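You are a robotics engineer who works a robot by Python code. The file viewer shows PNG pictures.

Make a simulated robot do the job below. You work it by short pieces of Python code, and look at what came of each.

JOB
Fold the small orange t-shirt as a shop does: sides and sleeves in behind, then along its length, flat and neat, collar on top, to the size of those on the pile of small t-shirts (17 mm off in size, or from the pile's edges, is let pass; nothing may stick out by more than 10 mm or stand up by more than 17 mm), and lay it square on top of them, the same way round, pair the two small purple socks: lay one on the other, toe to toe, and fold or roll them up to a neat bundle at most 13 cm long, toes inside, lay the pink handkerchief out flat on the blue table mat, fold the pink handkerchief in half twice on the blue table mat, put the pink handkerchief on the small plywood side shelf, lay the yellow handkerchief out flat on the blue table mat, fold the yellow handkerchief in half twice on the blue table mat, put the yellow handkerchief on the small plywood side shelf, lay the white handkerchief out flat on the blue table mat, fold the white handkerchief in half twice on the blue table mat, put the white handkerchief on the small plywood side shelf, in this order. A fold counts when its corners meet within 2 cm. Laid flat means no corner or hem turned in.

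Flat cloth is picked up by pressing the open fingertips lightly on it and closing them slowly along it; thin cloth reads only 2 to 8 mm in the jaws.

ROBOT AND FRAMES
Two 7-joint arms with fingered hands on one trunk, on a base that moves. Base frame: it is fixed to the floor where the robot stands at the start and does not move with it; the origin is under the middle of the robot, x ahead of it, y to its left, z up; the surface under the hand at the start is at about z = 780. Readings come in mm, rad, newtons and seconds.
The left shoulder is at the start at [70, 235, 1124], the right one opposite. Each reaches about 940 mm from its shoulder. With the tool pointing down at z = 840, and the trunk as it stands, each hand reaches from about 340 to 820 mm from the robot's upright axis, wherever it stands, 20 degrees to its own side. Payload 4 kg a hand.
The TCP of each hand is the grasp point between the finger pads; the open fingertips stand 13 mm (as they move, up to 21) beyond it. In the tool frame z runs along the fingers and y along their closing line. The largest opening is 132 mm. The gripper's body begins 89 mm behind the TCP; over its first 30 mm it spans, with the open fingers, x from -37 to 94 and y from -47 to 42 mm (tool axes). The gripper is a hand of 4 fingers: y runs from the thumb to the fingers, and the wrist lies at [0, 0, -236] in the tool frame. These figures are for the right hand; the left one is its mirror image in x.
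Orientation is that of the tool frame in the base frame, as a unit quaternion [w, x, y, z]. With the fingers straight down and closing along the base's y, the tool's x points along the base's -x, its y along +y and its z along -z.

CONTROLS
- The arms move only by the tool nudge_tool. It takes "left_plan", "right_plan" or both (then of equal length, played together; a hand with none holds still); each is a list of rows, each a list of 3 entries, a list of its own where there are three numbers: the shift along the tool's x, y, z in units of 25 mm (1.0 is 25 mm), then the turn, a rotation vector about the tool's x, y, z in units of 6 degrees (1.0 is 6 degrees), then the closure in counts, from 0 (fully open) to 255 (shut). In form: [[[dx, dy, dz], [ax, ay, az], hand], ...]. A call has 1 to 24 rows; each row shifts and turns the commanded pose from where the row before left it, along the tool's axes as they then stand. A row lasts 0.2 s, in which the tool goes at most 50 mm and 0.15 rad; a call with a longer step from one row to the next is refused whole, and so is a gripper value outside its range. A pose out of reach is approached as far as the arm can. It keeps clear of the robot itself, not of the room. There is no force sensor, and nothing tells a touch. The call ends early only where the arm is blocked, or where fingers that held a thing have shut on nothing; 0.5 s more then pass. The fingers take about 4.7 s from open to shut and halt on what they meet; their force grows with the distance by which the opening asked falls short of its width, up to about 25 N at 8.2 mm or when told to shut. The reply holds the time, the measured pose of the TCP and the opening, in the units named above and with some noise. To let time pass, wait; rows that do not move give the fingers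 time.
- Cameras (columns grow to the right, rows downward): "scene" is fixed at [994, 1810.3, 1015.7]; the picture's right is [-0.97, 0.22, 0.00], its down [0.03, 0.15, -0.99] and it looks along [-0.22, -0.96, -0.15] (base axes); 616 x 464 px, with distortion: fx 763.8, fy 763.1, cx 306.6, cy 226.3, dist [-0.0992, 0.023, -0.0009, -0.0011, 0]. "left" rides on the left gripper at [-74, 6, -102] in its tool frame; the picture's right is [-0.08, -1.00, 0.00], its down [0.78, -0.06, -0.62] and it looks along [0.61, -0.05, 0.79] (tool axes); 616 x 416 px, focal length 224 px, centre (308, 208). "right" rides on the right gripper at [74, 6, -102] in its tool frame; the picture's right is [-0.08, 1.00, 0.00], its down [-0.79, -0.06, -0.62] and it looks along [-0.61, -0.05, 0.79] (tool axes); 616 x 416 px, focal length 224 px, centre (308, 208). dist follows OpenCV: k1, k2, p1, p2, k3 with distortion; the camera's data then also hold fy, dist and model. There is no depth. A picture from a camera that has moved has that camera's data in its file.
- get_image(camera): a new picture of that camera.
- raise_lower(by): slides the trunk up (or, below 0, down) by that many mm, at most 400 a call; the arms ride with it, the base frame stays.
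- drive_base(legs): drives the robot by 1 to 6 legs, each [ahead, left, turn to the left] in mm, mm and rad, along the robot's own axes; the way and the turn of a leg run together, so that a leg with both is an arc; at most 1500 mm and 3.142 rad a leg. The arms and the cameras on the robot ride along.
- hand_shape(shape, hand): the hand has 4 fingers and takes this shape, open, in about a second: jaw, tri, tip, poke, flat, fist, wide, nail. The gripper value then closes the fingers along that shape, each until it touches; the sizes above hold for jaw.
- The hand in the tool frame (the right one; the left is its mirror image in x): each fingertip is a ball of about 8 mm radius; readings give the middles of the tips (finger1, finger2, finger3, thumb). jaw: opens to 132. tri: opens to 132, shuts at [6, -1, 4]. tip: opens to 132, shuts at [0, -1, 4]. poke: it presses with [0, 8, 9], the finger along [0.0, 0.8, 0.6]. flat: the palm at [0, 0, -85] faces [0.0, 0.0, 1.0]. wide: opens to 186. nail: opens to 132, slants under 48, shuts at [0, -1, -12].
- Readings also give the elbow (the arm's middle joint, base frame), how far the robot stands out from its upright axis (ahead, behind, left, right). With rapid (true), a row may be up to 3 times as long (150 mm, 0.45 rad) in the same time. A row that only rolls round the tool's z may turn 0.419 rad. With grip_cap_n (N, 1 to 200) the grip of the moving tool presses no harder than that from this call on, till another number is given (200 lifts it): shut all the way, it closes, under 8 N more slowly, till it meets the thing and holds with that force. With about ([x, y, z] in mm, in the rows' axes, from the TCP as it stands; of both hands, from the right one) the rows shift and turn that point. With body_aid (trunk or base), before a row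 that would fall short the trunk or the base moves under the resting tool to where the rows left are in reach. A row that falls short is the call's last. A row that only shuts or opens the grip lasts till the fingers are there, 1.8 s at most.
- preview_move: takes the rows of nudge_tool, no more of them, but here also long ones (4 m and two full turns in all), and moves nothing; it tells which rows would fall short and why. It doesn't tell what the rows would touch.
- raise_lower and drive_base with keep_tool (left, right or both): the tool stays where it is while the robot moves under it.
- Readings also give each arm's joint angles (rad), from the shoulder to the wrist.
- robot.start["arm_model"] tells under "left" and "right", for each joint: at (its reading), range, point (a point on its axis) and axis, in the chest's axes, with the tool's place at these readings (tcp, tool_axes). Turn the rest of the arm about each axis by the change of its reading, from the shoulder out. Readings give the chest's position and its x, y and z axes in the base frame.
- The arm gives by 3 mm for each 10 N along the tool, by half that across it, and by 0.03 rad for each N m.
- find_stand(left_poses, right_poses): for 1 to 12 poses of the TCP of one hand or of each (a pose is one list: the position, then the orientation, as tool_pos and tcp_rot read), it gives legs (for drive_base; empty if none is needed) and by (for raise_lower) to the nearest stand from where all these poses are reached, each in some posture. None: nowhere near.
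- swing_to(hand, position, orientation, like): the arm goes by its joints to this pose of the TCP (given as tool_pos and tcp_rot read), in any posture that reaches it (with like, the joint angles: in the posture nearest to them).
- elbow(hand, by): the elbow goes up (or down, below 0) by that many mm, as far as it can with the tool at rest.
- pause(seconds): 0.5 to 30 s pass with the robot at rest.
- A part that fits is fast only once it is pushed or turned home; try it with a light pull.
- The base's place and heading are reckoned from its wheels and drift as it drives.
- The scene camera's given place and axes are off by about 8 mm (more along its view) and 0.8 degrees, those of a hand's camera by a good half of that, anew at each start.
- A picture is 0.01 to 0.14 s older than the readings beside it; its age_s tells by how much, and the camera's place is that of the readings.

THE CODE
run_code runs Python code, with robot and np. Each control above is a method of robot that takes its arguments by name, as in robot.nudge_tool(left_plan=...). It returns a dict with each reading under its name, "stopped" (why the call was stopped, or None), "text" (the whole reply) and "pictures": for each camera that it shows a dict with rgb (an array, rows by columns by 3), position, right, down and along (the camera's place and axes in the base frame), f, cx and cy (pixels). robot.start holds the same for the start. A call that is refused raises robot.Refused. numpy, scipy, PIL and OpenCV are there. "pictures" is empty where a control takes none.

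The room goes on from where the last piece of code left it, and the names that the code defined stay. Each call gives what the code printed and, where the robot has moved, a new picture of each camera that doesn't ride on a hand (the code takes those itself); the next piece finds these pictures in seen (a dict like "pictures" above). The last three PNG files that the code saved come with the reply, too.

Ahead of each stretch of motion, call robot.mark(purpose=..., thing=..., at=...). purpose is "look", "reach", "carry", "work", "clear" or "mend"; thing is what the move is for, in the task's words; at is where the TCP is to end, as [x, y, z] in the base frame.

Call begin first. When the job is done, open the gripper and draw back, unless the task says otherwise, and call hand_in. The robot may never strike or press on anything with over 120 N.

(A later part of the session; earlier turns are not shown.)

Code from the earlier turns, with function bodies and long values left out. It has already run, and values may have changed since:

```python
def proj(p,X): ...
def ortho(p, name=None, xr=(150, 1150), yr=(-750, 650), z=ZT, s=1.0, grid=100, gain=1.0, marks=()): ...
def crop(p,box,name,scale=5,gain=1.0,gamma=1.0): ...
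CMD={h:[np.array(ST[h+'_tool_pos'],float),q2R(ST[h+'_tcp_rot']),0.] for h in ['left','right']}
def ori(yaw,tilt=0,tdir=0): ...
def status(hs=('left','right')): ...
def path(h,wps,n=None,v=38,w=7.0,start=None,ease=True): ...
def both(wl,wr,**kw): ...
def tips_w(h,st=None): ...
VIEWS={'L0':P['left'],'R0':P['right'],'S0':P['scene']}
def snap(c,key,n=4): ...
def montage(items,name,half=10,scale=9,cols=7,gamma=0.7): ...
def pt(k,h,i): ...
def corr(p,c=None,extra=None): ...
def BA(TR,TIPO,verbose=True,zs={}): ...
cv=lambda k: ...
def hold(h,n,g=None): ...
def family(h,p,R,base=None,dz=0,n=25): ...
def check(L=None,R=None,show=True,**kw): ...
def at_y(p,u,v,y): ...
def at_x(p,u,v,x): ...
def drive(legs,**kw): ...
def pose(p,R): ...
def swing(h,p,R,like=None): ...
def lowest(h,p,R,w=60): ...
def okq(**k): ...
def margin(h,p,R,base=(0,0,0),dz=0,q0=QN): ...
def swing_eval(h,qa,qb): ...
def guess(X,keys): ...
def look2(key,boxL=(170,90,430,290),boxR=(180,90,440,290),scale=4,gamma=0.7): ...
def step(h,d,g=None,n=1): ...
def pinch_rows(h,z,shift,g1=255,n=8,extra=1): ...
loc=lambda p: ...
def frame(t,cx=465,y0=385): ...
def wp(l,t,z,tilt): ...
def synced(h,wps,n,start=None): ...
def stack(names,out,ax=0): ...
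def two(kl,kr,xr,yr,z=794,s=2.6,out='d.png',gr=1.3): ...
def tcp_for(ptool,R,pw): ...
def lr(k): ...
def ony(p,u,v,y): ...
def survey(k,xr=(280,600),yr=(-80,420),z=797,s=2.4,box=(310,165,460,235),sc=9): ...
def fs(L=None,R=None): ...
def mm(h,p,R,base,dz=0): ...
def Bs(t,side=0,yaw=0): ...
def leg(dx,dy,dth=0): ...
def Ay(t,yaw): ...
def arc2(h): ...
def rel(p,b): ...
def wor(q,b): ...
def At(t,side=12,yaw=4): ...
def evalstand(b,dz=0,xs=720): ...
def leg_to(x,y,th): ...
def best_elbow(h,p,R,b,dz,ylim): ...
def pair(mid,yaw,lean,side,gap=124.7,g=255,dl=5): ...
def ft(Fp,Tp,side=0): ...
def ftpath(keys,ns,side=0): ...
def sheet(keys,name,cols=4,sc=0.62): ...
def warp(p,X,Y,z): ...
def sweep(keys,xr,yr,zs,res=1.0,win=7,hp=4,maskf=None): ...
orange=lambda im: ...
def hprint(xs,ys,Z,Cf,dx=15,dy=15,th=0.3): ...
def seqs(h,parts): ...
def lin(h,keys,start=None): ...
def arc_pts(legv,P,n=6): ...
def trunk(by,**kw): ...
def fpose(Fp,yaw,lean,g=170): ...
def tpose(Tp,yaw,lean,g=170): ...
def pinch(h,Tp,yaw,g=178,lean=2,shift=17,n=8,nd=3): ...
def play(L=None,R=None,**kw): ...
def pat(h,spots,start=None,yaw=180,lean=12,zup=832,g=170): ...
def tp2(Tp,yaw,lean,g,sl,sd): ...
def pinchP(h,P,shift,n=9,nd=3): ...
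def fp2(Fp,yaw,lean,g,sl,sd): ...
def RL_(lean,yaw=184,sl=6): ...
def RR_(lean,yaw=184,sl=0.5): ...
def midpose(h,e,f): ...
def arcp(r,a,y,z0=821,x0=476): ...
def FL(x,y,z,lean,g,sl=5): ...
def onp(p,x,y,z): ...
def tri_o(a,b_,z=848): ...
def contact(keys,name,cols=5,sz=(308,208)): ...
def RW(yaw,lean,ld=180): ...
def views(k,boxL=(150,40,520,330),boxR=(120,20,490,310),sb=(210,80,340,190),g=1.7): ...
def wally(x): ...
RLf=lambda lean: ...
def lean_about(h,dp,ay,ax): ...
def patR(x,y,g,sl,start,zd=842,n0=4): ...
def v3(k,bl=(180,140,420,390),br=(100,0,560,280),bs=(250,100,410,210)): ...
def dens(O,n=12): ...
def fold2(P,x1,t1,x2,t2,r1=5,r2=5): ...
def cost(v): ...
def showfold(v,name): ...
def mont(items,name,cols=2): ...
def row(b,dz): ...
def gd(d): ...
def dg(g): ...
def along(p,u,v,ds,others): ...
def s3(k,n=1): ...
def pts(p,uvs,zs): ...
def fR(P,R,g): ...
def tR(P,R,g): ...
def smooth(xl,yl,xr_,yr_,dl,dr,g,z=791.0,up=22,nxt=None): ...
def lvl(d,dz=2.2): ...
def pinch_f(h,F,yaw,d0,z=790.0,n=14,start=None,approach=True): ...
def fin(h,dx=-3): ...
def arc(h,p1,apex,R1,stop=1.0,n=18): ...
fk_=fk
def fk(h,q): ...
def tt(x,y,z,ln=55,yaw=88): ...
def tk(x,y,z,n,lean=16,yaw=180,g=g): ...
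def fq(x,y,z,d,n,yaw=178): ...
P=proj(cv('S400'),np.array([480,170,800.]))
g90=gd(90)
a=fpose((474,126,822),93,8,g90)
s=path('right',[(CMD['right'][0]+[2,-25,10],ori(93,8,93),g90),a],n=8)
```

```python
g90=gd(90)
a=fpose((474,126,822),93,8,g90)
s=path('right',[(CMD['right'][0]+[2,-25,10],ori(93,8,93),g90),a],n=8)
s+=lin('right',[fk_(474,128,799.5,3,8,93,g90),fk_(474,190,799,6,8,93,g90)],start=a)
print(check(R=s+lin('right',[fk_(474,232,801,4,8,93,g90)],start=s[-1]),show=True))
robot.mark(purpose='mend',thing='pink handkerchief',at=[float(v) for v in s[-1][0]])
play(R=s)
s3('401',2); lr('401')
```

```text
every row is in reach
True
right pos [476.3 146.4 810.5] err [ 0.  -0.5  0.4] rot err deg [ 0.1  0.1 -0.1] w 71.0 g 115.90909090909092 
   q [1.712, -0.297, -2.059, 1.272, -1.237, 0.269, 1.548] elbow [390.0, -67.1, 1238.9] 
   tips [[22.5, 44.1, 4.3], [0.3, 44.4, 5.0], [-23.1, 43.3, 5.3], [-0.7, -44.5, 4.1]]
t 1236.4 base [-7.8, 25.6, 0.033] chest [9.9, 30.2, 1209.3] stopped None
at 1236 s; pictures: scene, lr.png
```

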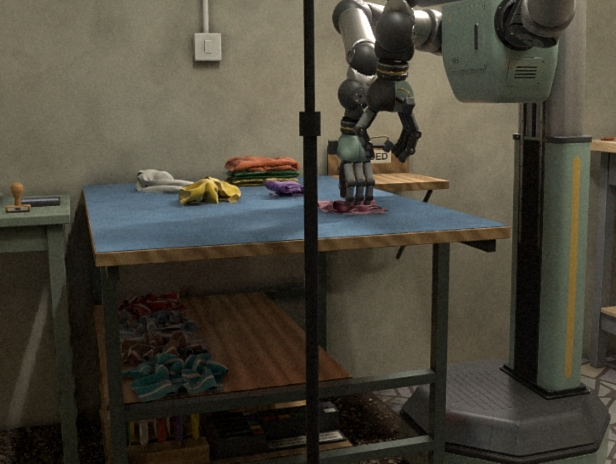

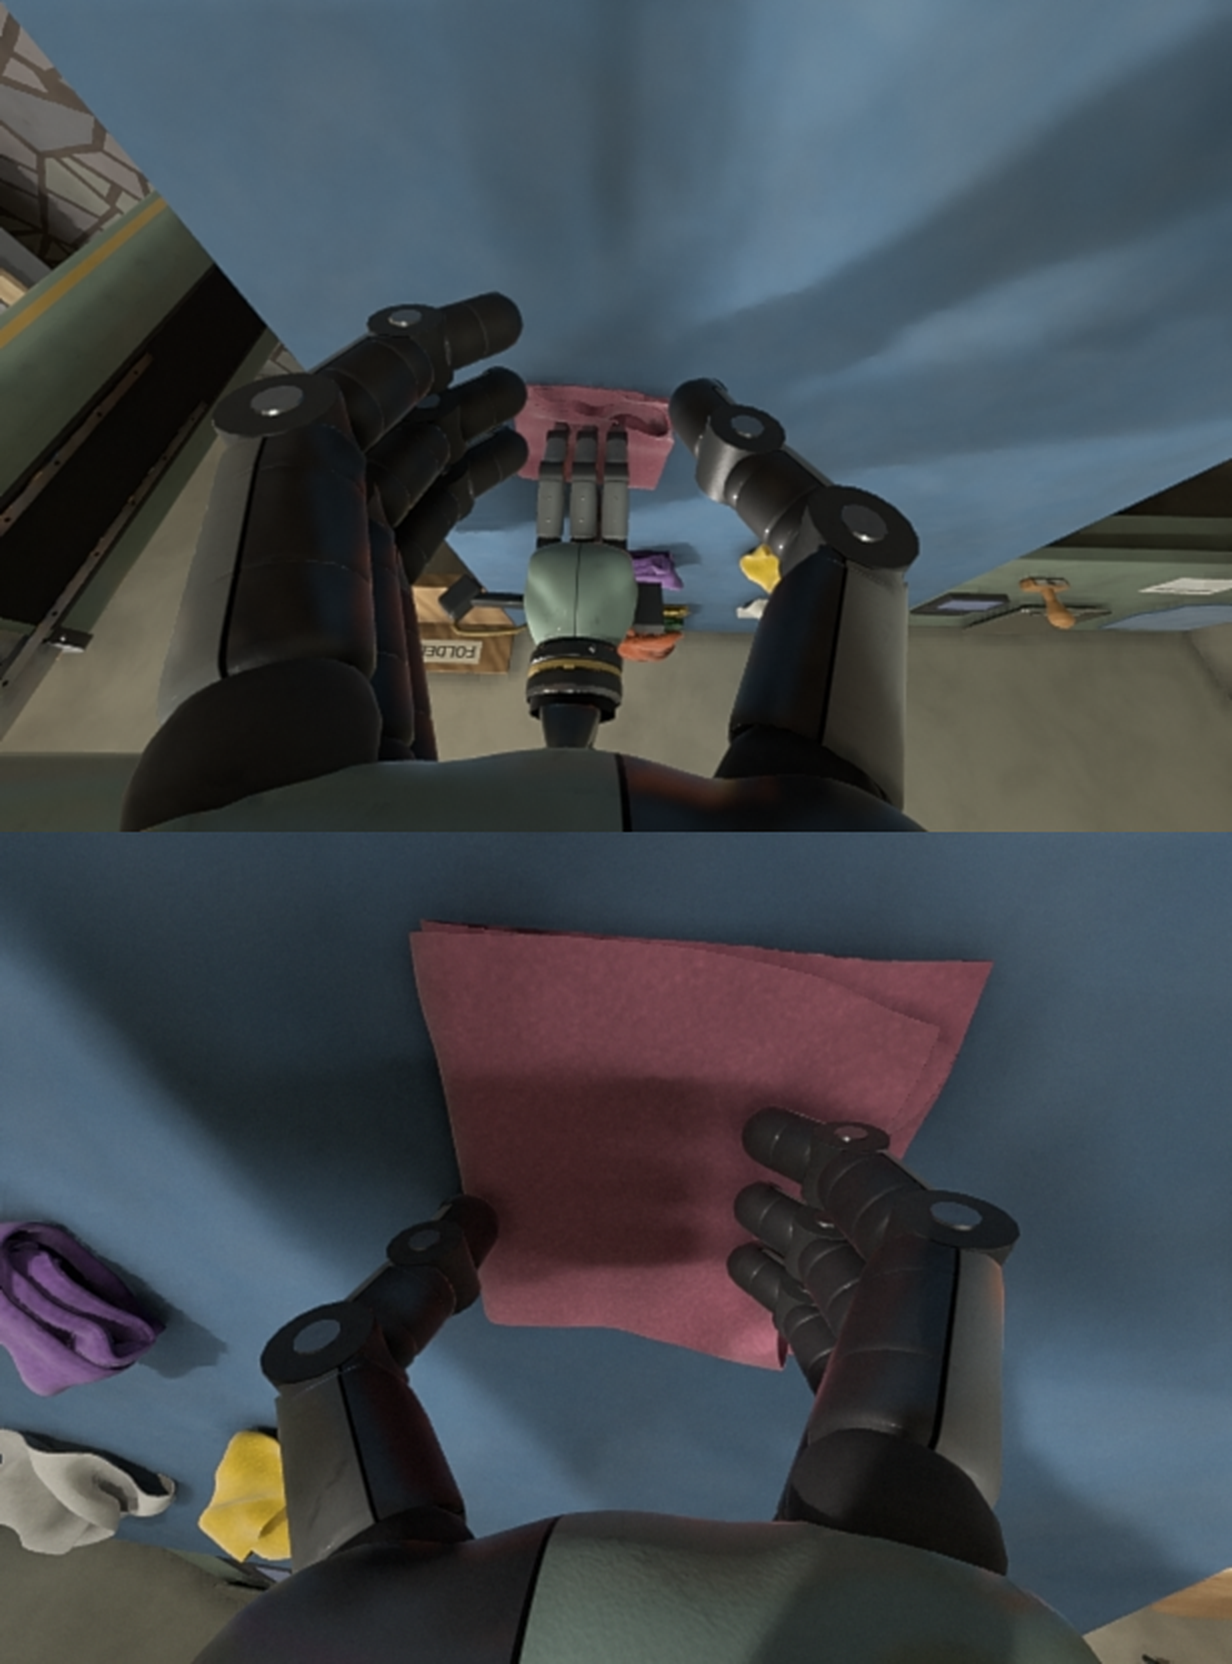

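```python
crop(VIEWS['L401'],(245,175,355,260),'c1.png',scale=10,gain=1.3)
crop(VIEWS['S401'],(300,185,400,225),'c2.png',scale=11,gain=1.5)
ortho(cv('R401'),'o1.png',xr=(370,600),yr=(50,280),z=792,s=4,grid=20,gain=1.5)
```

```text
at 1236 s; pictures: c1.png, c2.png, o1.png
```

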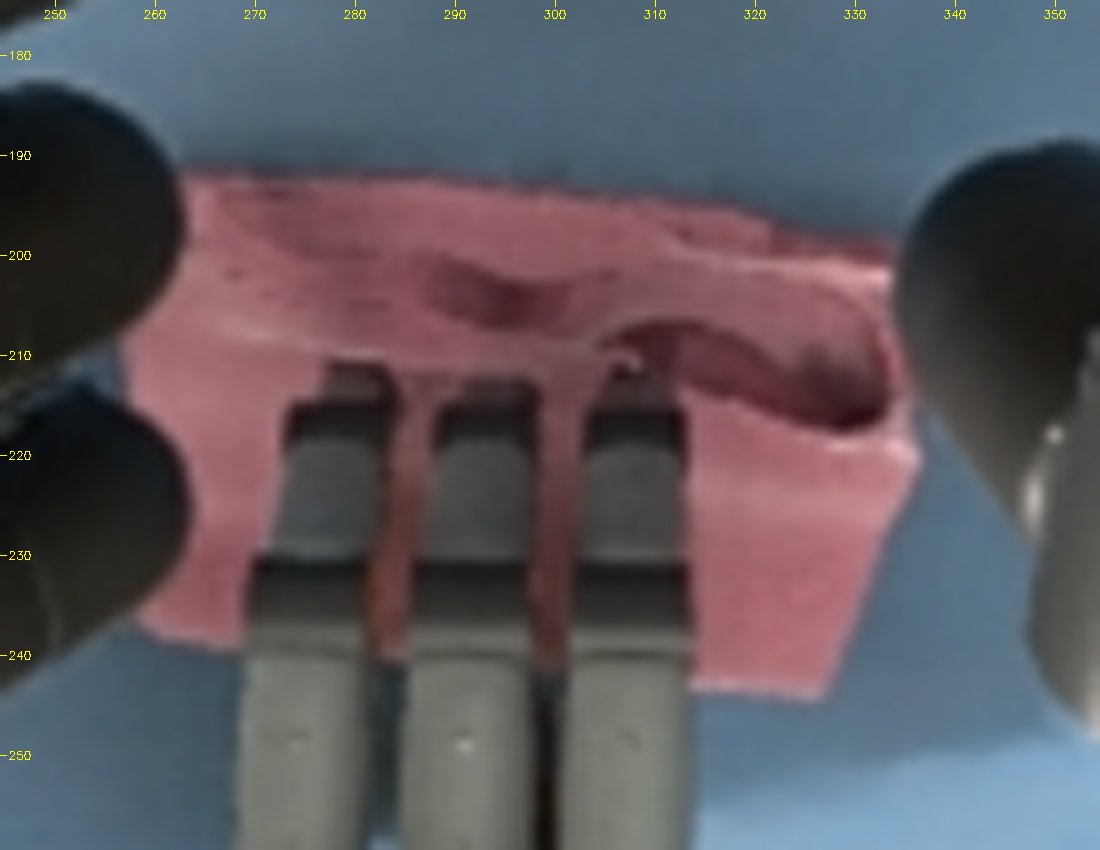

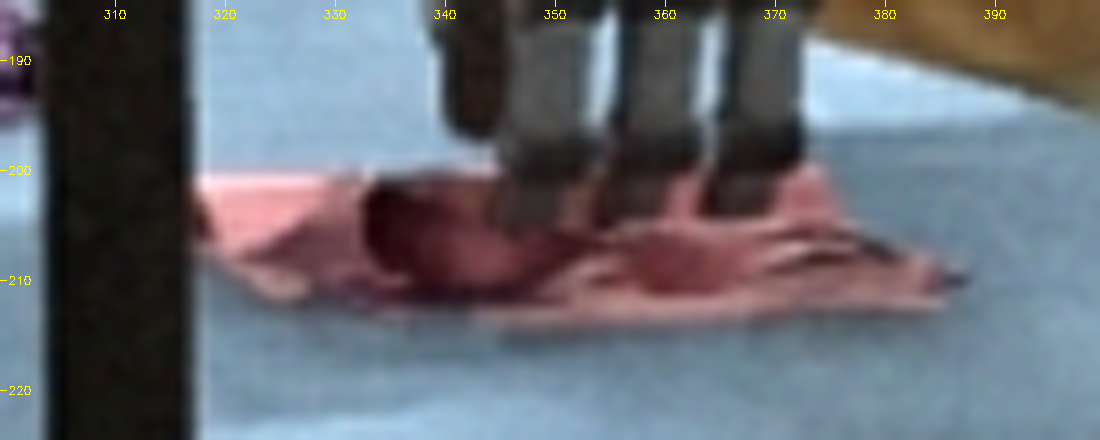

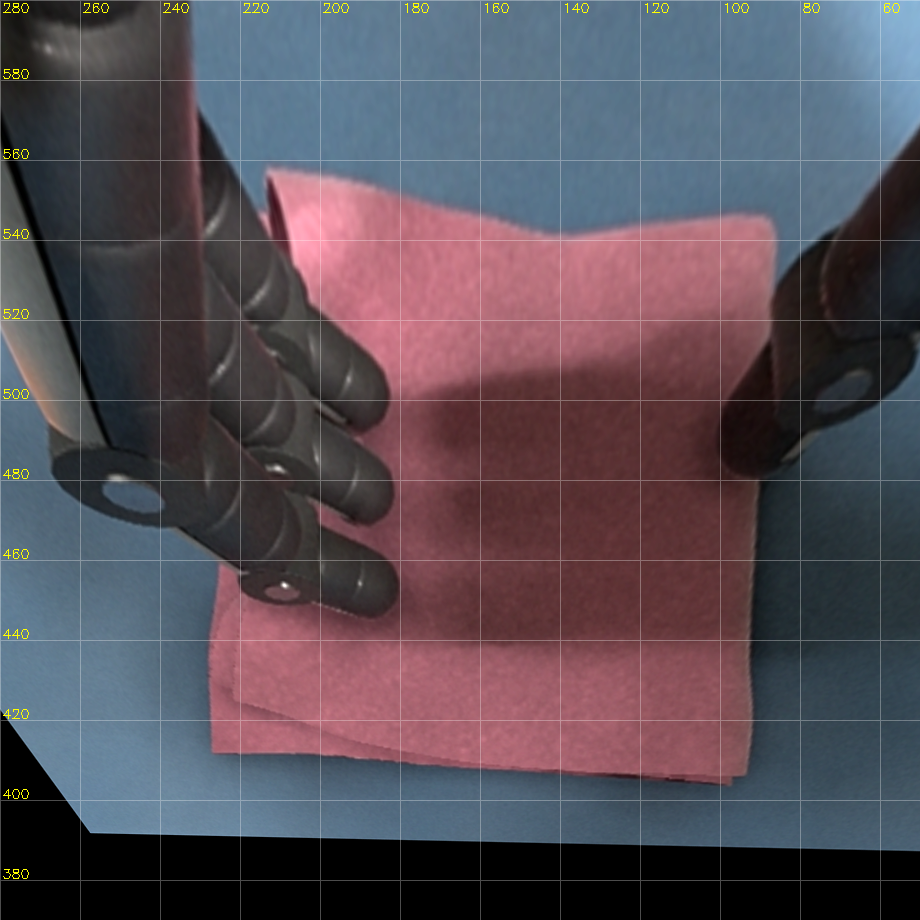

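```python
s=lin('right',[fk_(474,214,799,3,8,93,g90),fk_(474,226,812,1,8,93,g90),fk_(474,232,835,2,4,93,g90),fk_(478,226,862,3,0,93,g90)])
robot.mark(purpose='work',thing='pink handkerchief',at=[float(v) for v in s[-1][0]])
play(R=s)
s3('402',2); lr('402')
crop(VIEWS['L402'],(245,175,355,260),'c1.png',scale=10,gain=1.3)
ortho(cv('R402'),'o1.png',xr=(370,600),yr=(50,280),z=792,s=4,grid=20,gain=1.5)
```

```text
right pos [480.9 180.7 868.4] err [ 0.6 -1.1  1.4] rot err deg [ 0.1 -0.2  0.1] w 71.0 g 115.90909090909092 
   q [1.759, -0.218, -1.899, 1.325, -1.25, 0.25, 1.536] elbow [396.0, -91.0, 1261.9] 
   tips [[22.5, 44.1, 4.3], [0.3, 44.4, 5.0], [-23.1, 43.3, 5.3], [-0.7, -44.5, 4.1]]
t 1238.6 base [-7.8, 25.6, 0.033] chest [9.8, 30.1, 1210.8] stopped None
at 1239 s; pictures: scene, lr.png, c1.png, o1.png
```

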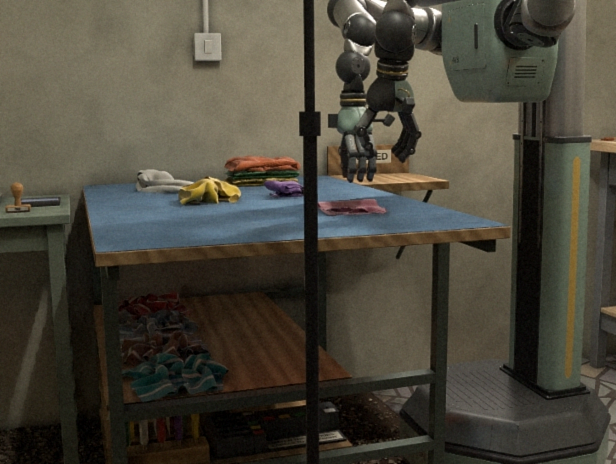

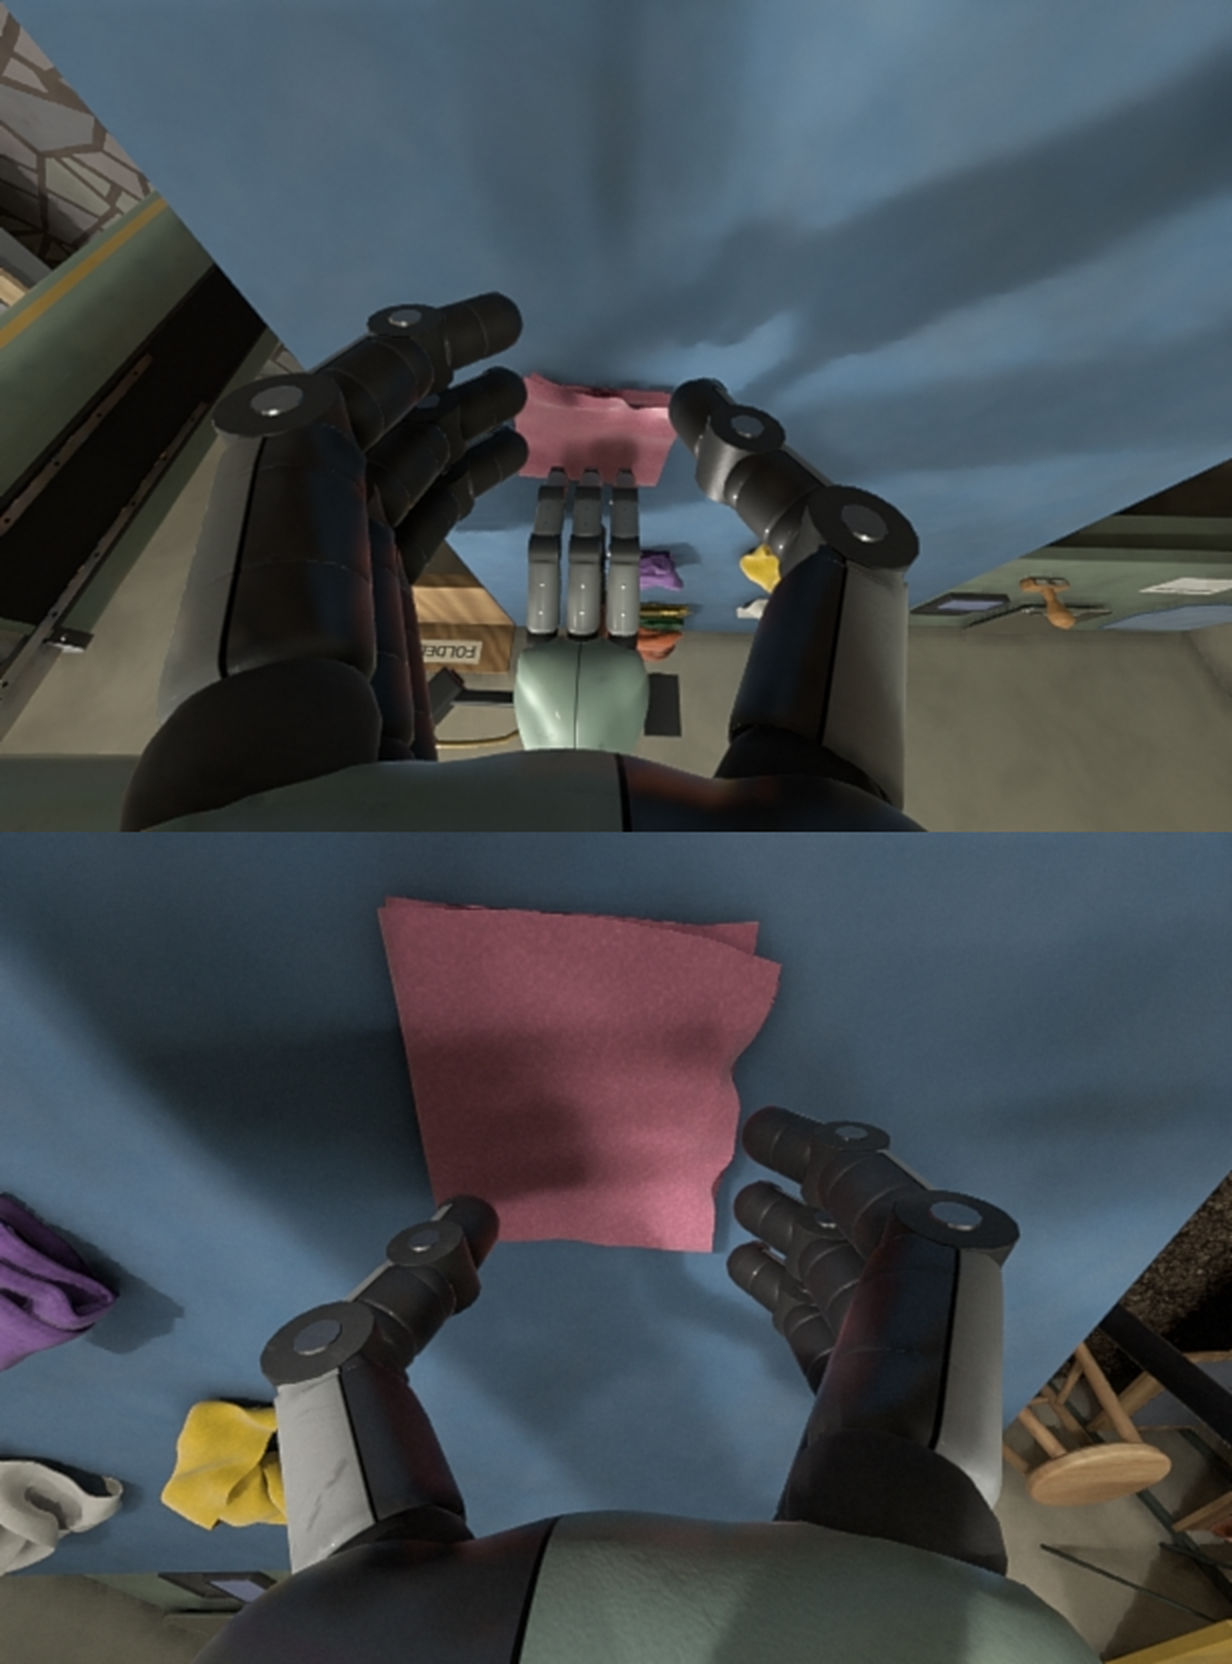

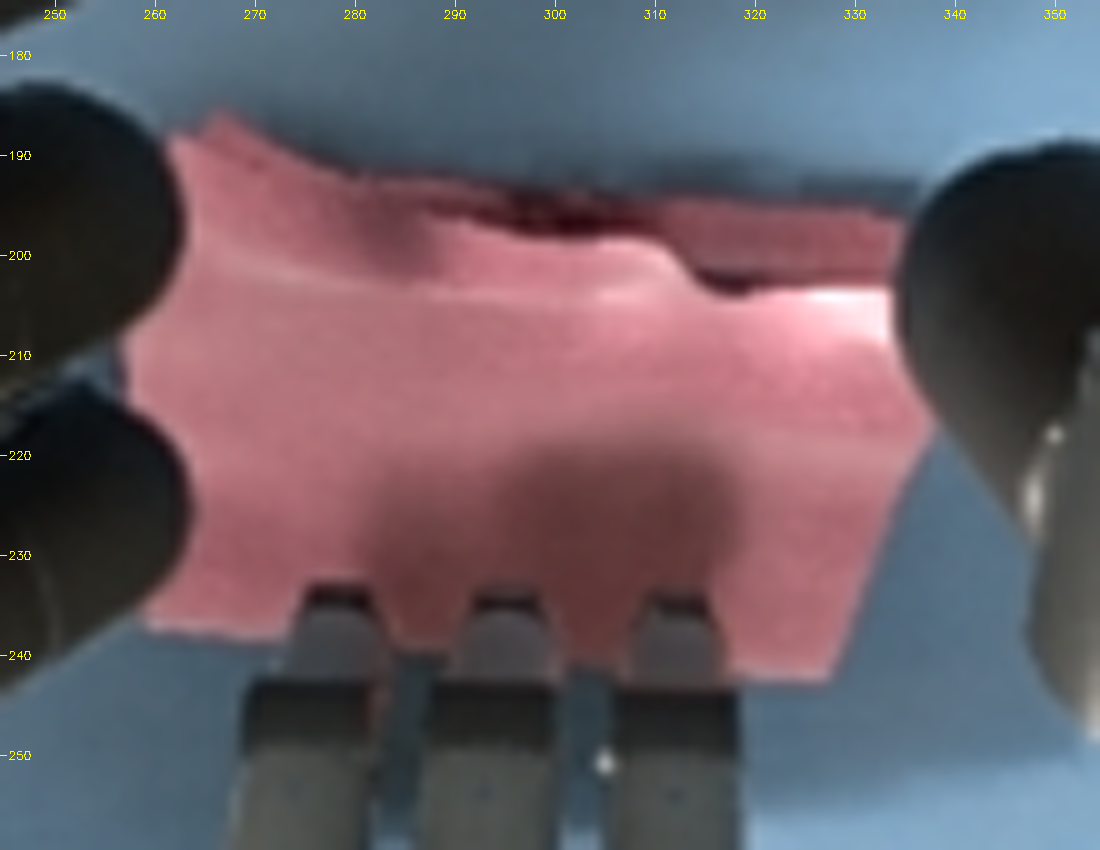

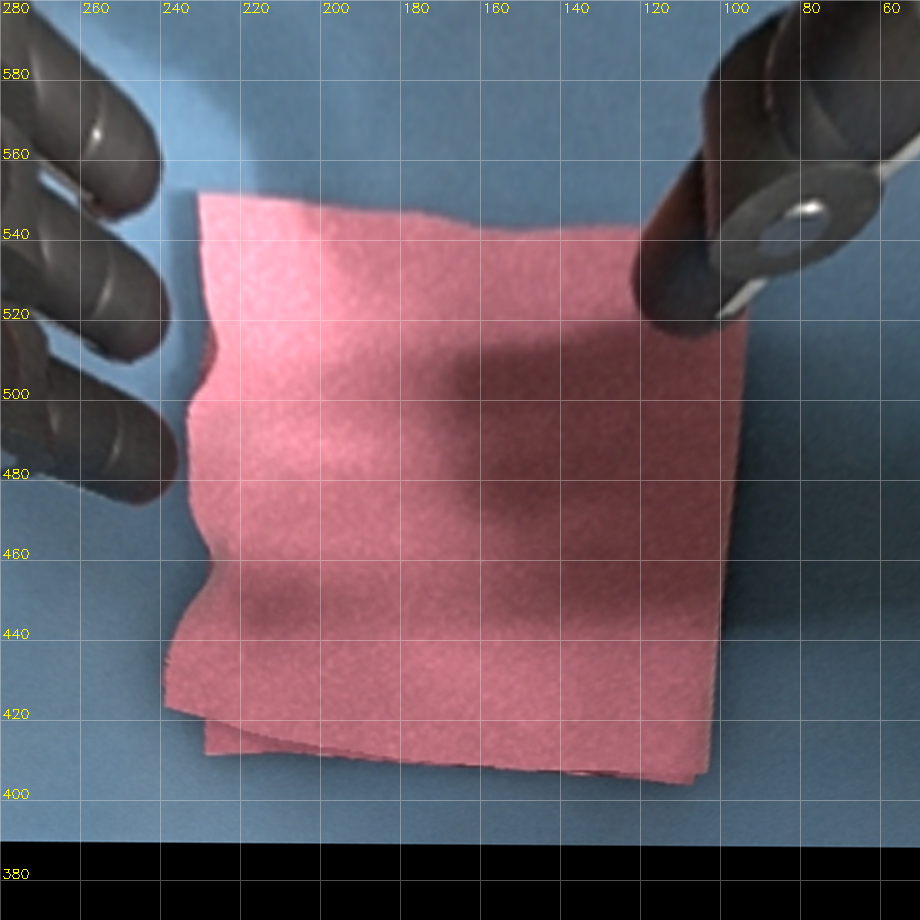

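```python
s3('403',6)
crop(VIEWS['S403'],(300,185,400,225),'c2.png',scale=11,gain=1.5)
crop(VIEWS['R403'],(345,30,405,110),'c1.png',scale=12,gain=1.7)
crop(VIEWS['L403'],(250,175,345,215),'c3.png',scale=12,gain=1.5)
for P in ((412,229,785),(423,239,788),(548,223,785),(552,230,795)):
    print(P,proj(cv('L403'),np.array(P,float)),proj(cv('S403'),np.array(P,float)),proj(cv('R403'),np.array(P,float)))
```

```text
(412, 229, 785) [255.  190.1] [391.1 211. ] [376.5  45.2]
(423, 239, 788) [261.3 187.7] [388.  210.5] [388.8  64.3]
(548, 223, 785) [342.5 197.9] [331.6 213.4] [347.7 202.8]
(552, 230, 795) [346.5 200.4] [330.6 209.4] [355.4 211.6]
at 1239 s; pictures: c2.png, c1.png, c3.png
```

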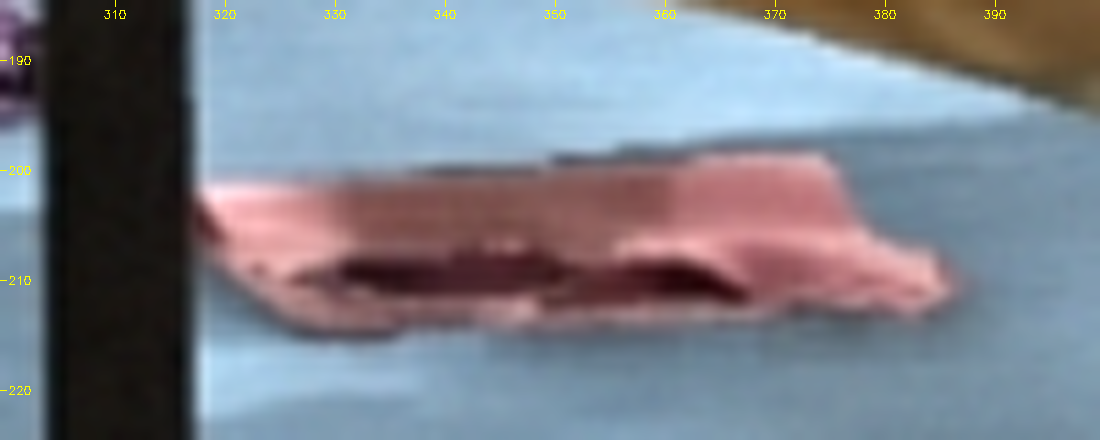

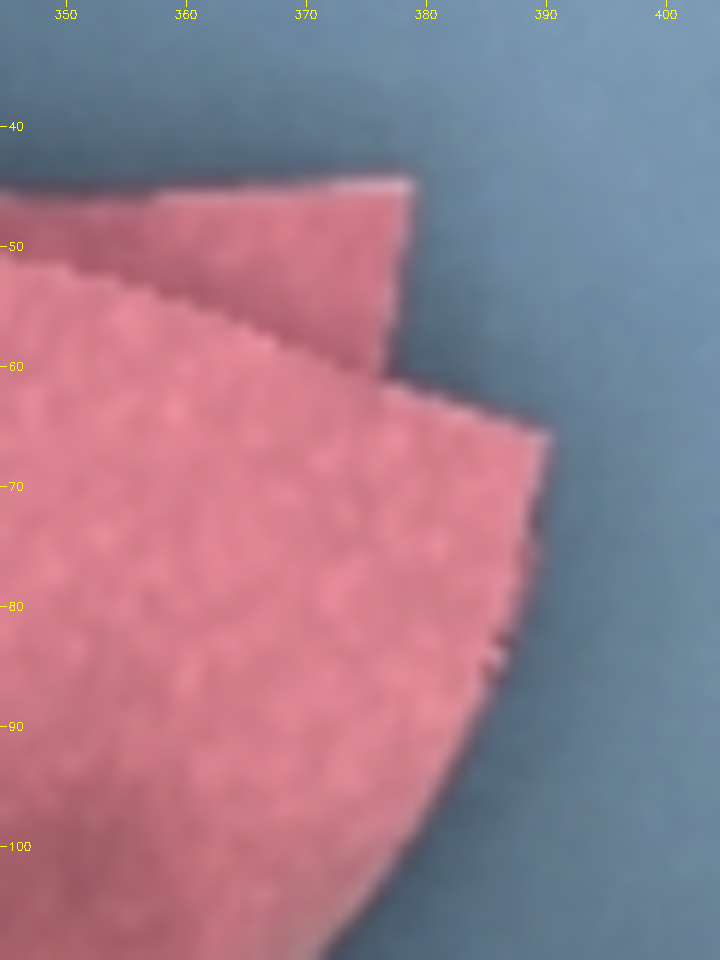

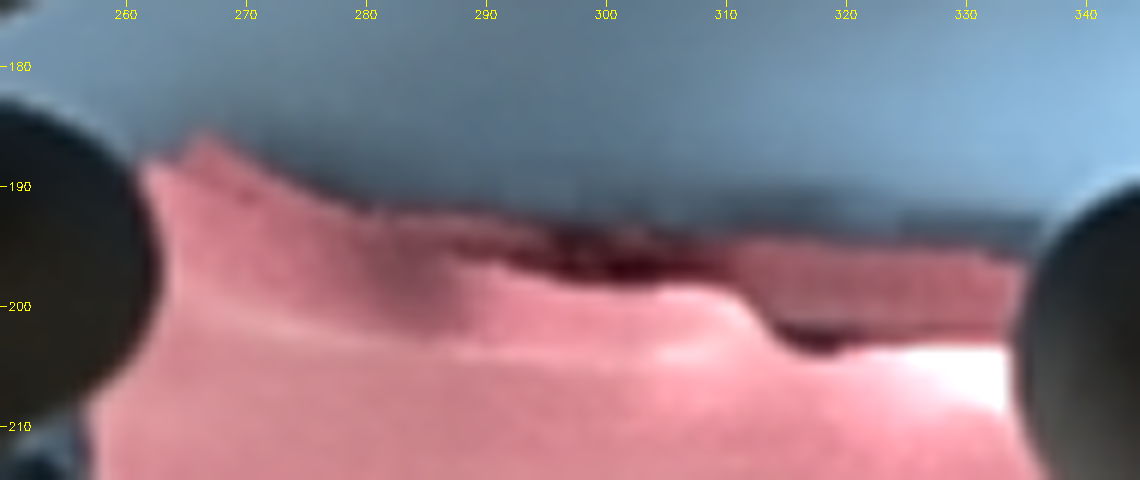

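```python
a=fpose((520,219,822),93,6,g90)
s=path('right',[a],n=6)
s+=lin('right',[fk_(518,219,800,3,6,93,g90),fk_(480,219,799.8,5,6,93,g90)],start=a)
print(check(R=s,show=True))
robot.mark(purpose='work',thing='pink handkerchief',at=[float(v) for v in s[-1][0]])
play(R=s)
s3('404',3); 
crop(VIEWS['S404'],(300,185,400,225),'c2.png',scale=11,gain=1.5)
crop(VIEWS['L404'],(250,175,345,215),'c3.png',scale=12,gain=1.5)
ortho(cv('R404'),'o1.png',xr=(370,600),yr=(50,280),z=788,s=4,grid=20,gain=1.5)
```

```text
every row is in reach
True
right pos [481.9 174.4 810.4] err [-0.4 -1.1  1. ] rot err deg [-0.1 -0.2 -0. ] w 71.0 g 115.90909090909092 
   q [1.621, -0.33, -1.96, 1.129, -1.323, 0.185, 1.45] elbow [386.1, -55.1, 1214.8] 
   tips [[22.5, 44.1, 4.3], [0.3, 44.4, 5.0], [-23.1, 43.3, 5.3], [-0.7, -44.5, 4.1]]
t 1241.8 base [-7.8, 25.6, 0.033] chest [9.7, 30.6, 1212.0] stopped None
at 1242 s; pictures: scene, c2.png, c3.png, o1.png
```

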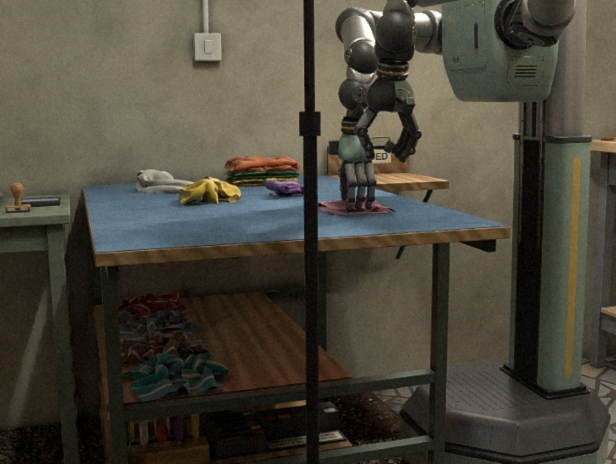

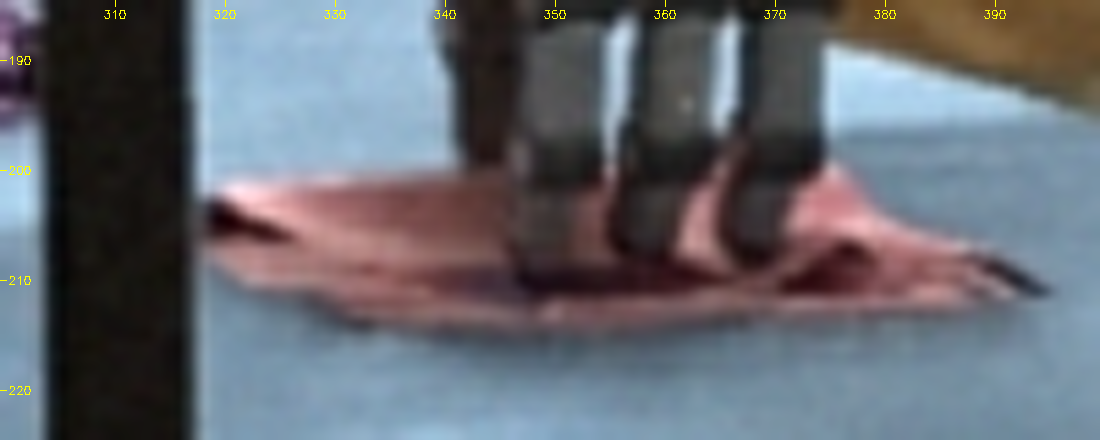

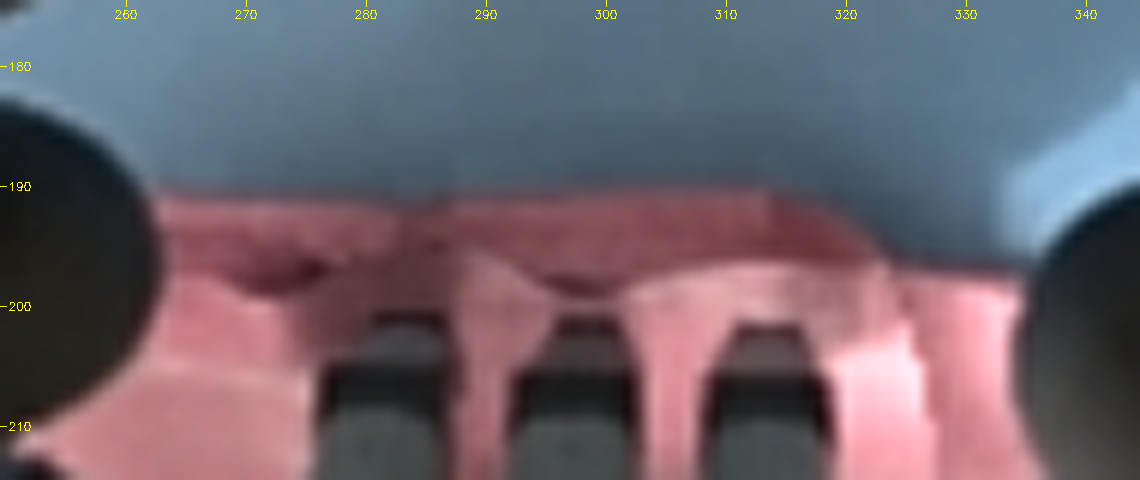

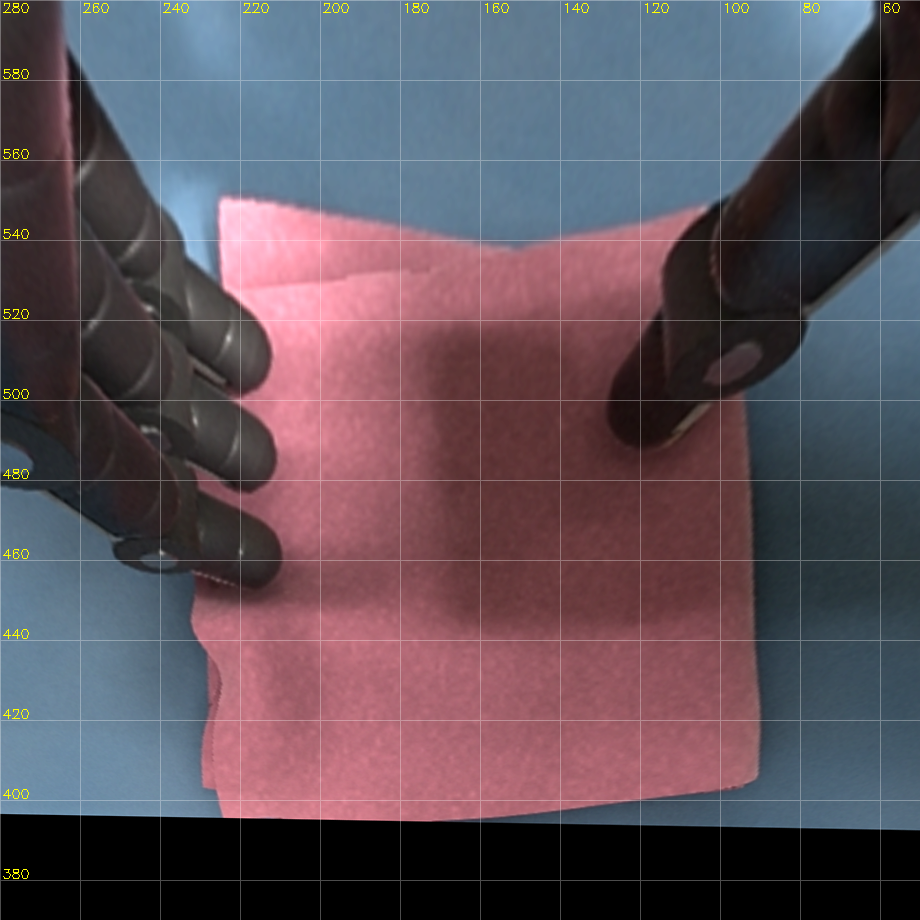

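```python
s=lin('right',[fk_(495,219.5,799.8,3,6,93,g90),fk_(495,219.5,812,2,6,93,g90),fk_(488,215,845,3,2,93,g90)])
robot.mark(purpose='mend',thing='pink handkerchief',at=[float(v) for v in s[-1][0]])
play(R=s)
s3('405',3); 
crop(VIEWS['S405'],(300,185,400,225),'c2.png',scale=11,gain=1.5)
crop(VIEWS['L405'],(250,175,345,215),'c3.png',scale=12,gain=1.5)
ortho(cv('R405'),'o1.png',xr=(370,600),yr=(50,280),z=788,s=4,grid=20,gain=1.5)
```

```text
right pos [490.  171.  852.5] err [-0.3  0.   1. ] rot err deg [ 0.1 -0.1  0.2] w 71.0 g 115.90909090909092 
   q [1.728, -0.234, -1.923, 1.269, -1.272, 0.241, 1.491] elbow [396.0, -85.1, 1249.9] 
   tips [[22.5, 44.1, 4.3], [0.3, 44.4, 5.0], [-23.1, 43.3, 5.3], [-0.7, -44.5, 4.1]]
t 1244.0 base [-7.8, 25.6, 0.033] chest [9.9, 30.6, 1210.4] stopped None
at 1244 s; pictures: scene, c2.png, c3.png, o1.png
```

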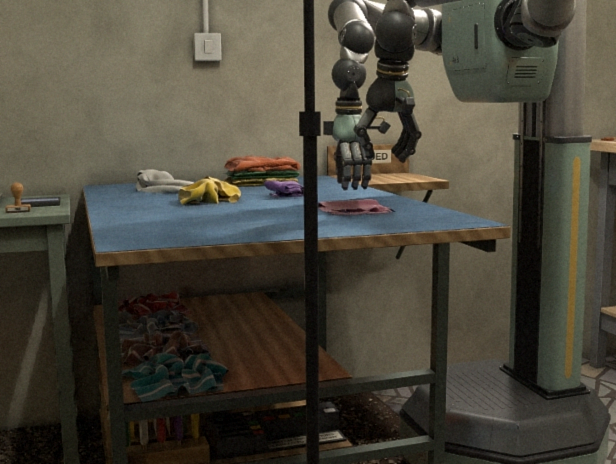

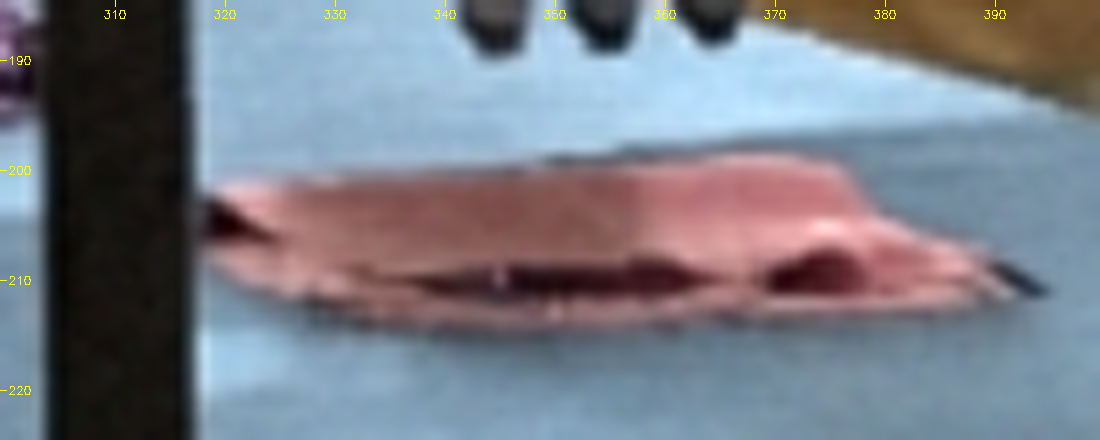

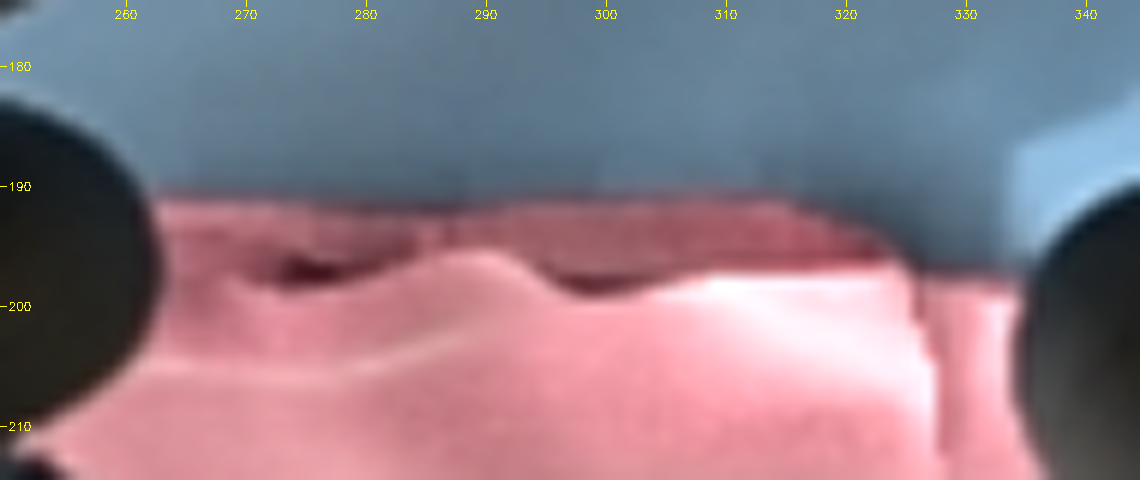

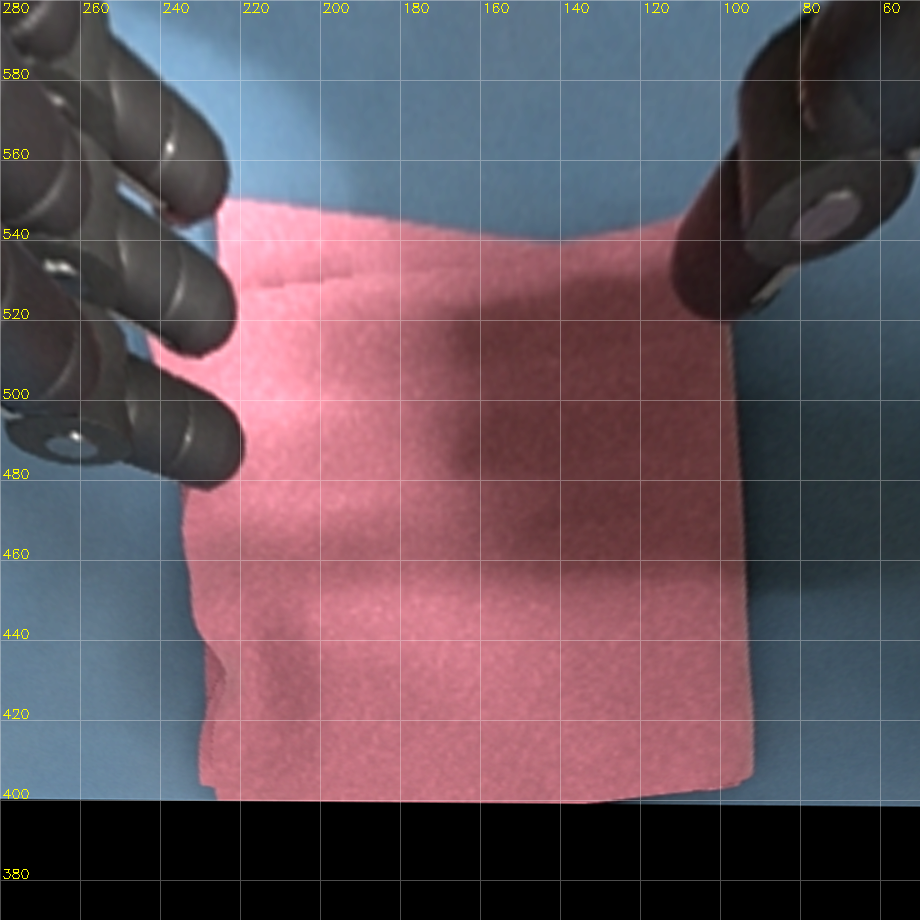

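```python
s=lin('right',[fk_(492,208,815,3,6,93,g90),fk_(492,208,797.3,3,6,93,g90),fk_(503,202,797.3,4,6,93,g90)])
robot.mark(purpose='mend',thing='pink handkerchief',at=[float(v) for v in s[-1][0]])
play(R=s)
s3('406',3); 
crop(VIEWS['S406'],(300,185,400,225),'c2.png',scale=11,gain=1.5)
crop(VIEWS['L406'],(250,175,345,215),'c3.png',scale=12,gain=1.5)
ortho(cv('R406'),'o1.png',xr=(370,600),yr=(50,280),z=788,s=4,grid=20,gain=1.5)
```

```text
right pos [505.1 157.8 807.6] err [-0.2 -0.7  0.7] rot err deg [ 0.  0. -0.] w 71.0 g 115.90909090909092 
   q [1.651, -0.305, -2.023, 1.117, -1.269, 0.243, 1.415] elbow [390.0, -64.1, 1220.9] 
   tips [[22.5, 44.1, 4.3], [0.3, 44.4, 5.0], [-23.1, 43.3, 5.3], [-0.7, -44.5, 4.1]]
t 1246.5 base [-7.8, 25.6, 0.033] chest [10.0, 30.5, 1210.4] stopped None
at 1246 s; pictures: scene, c2.png, c3.png, o1.png
```

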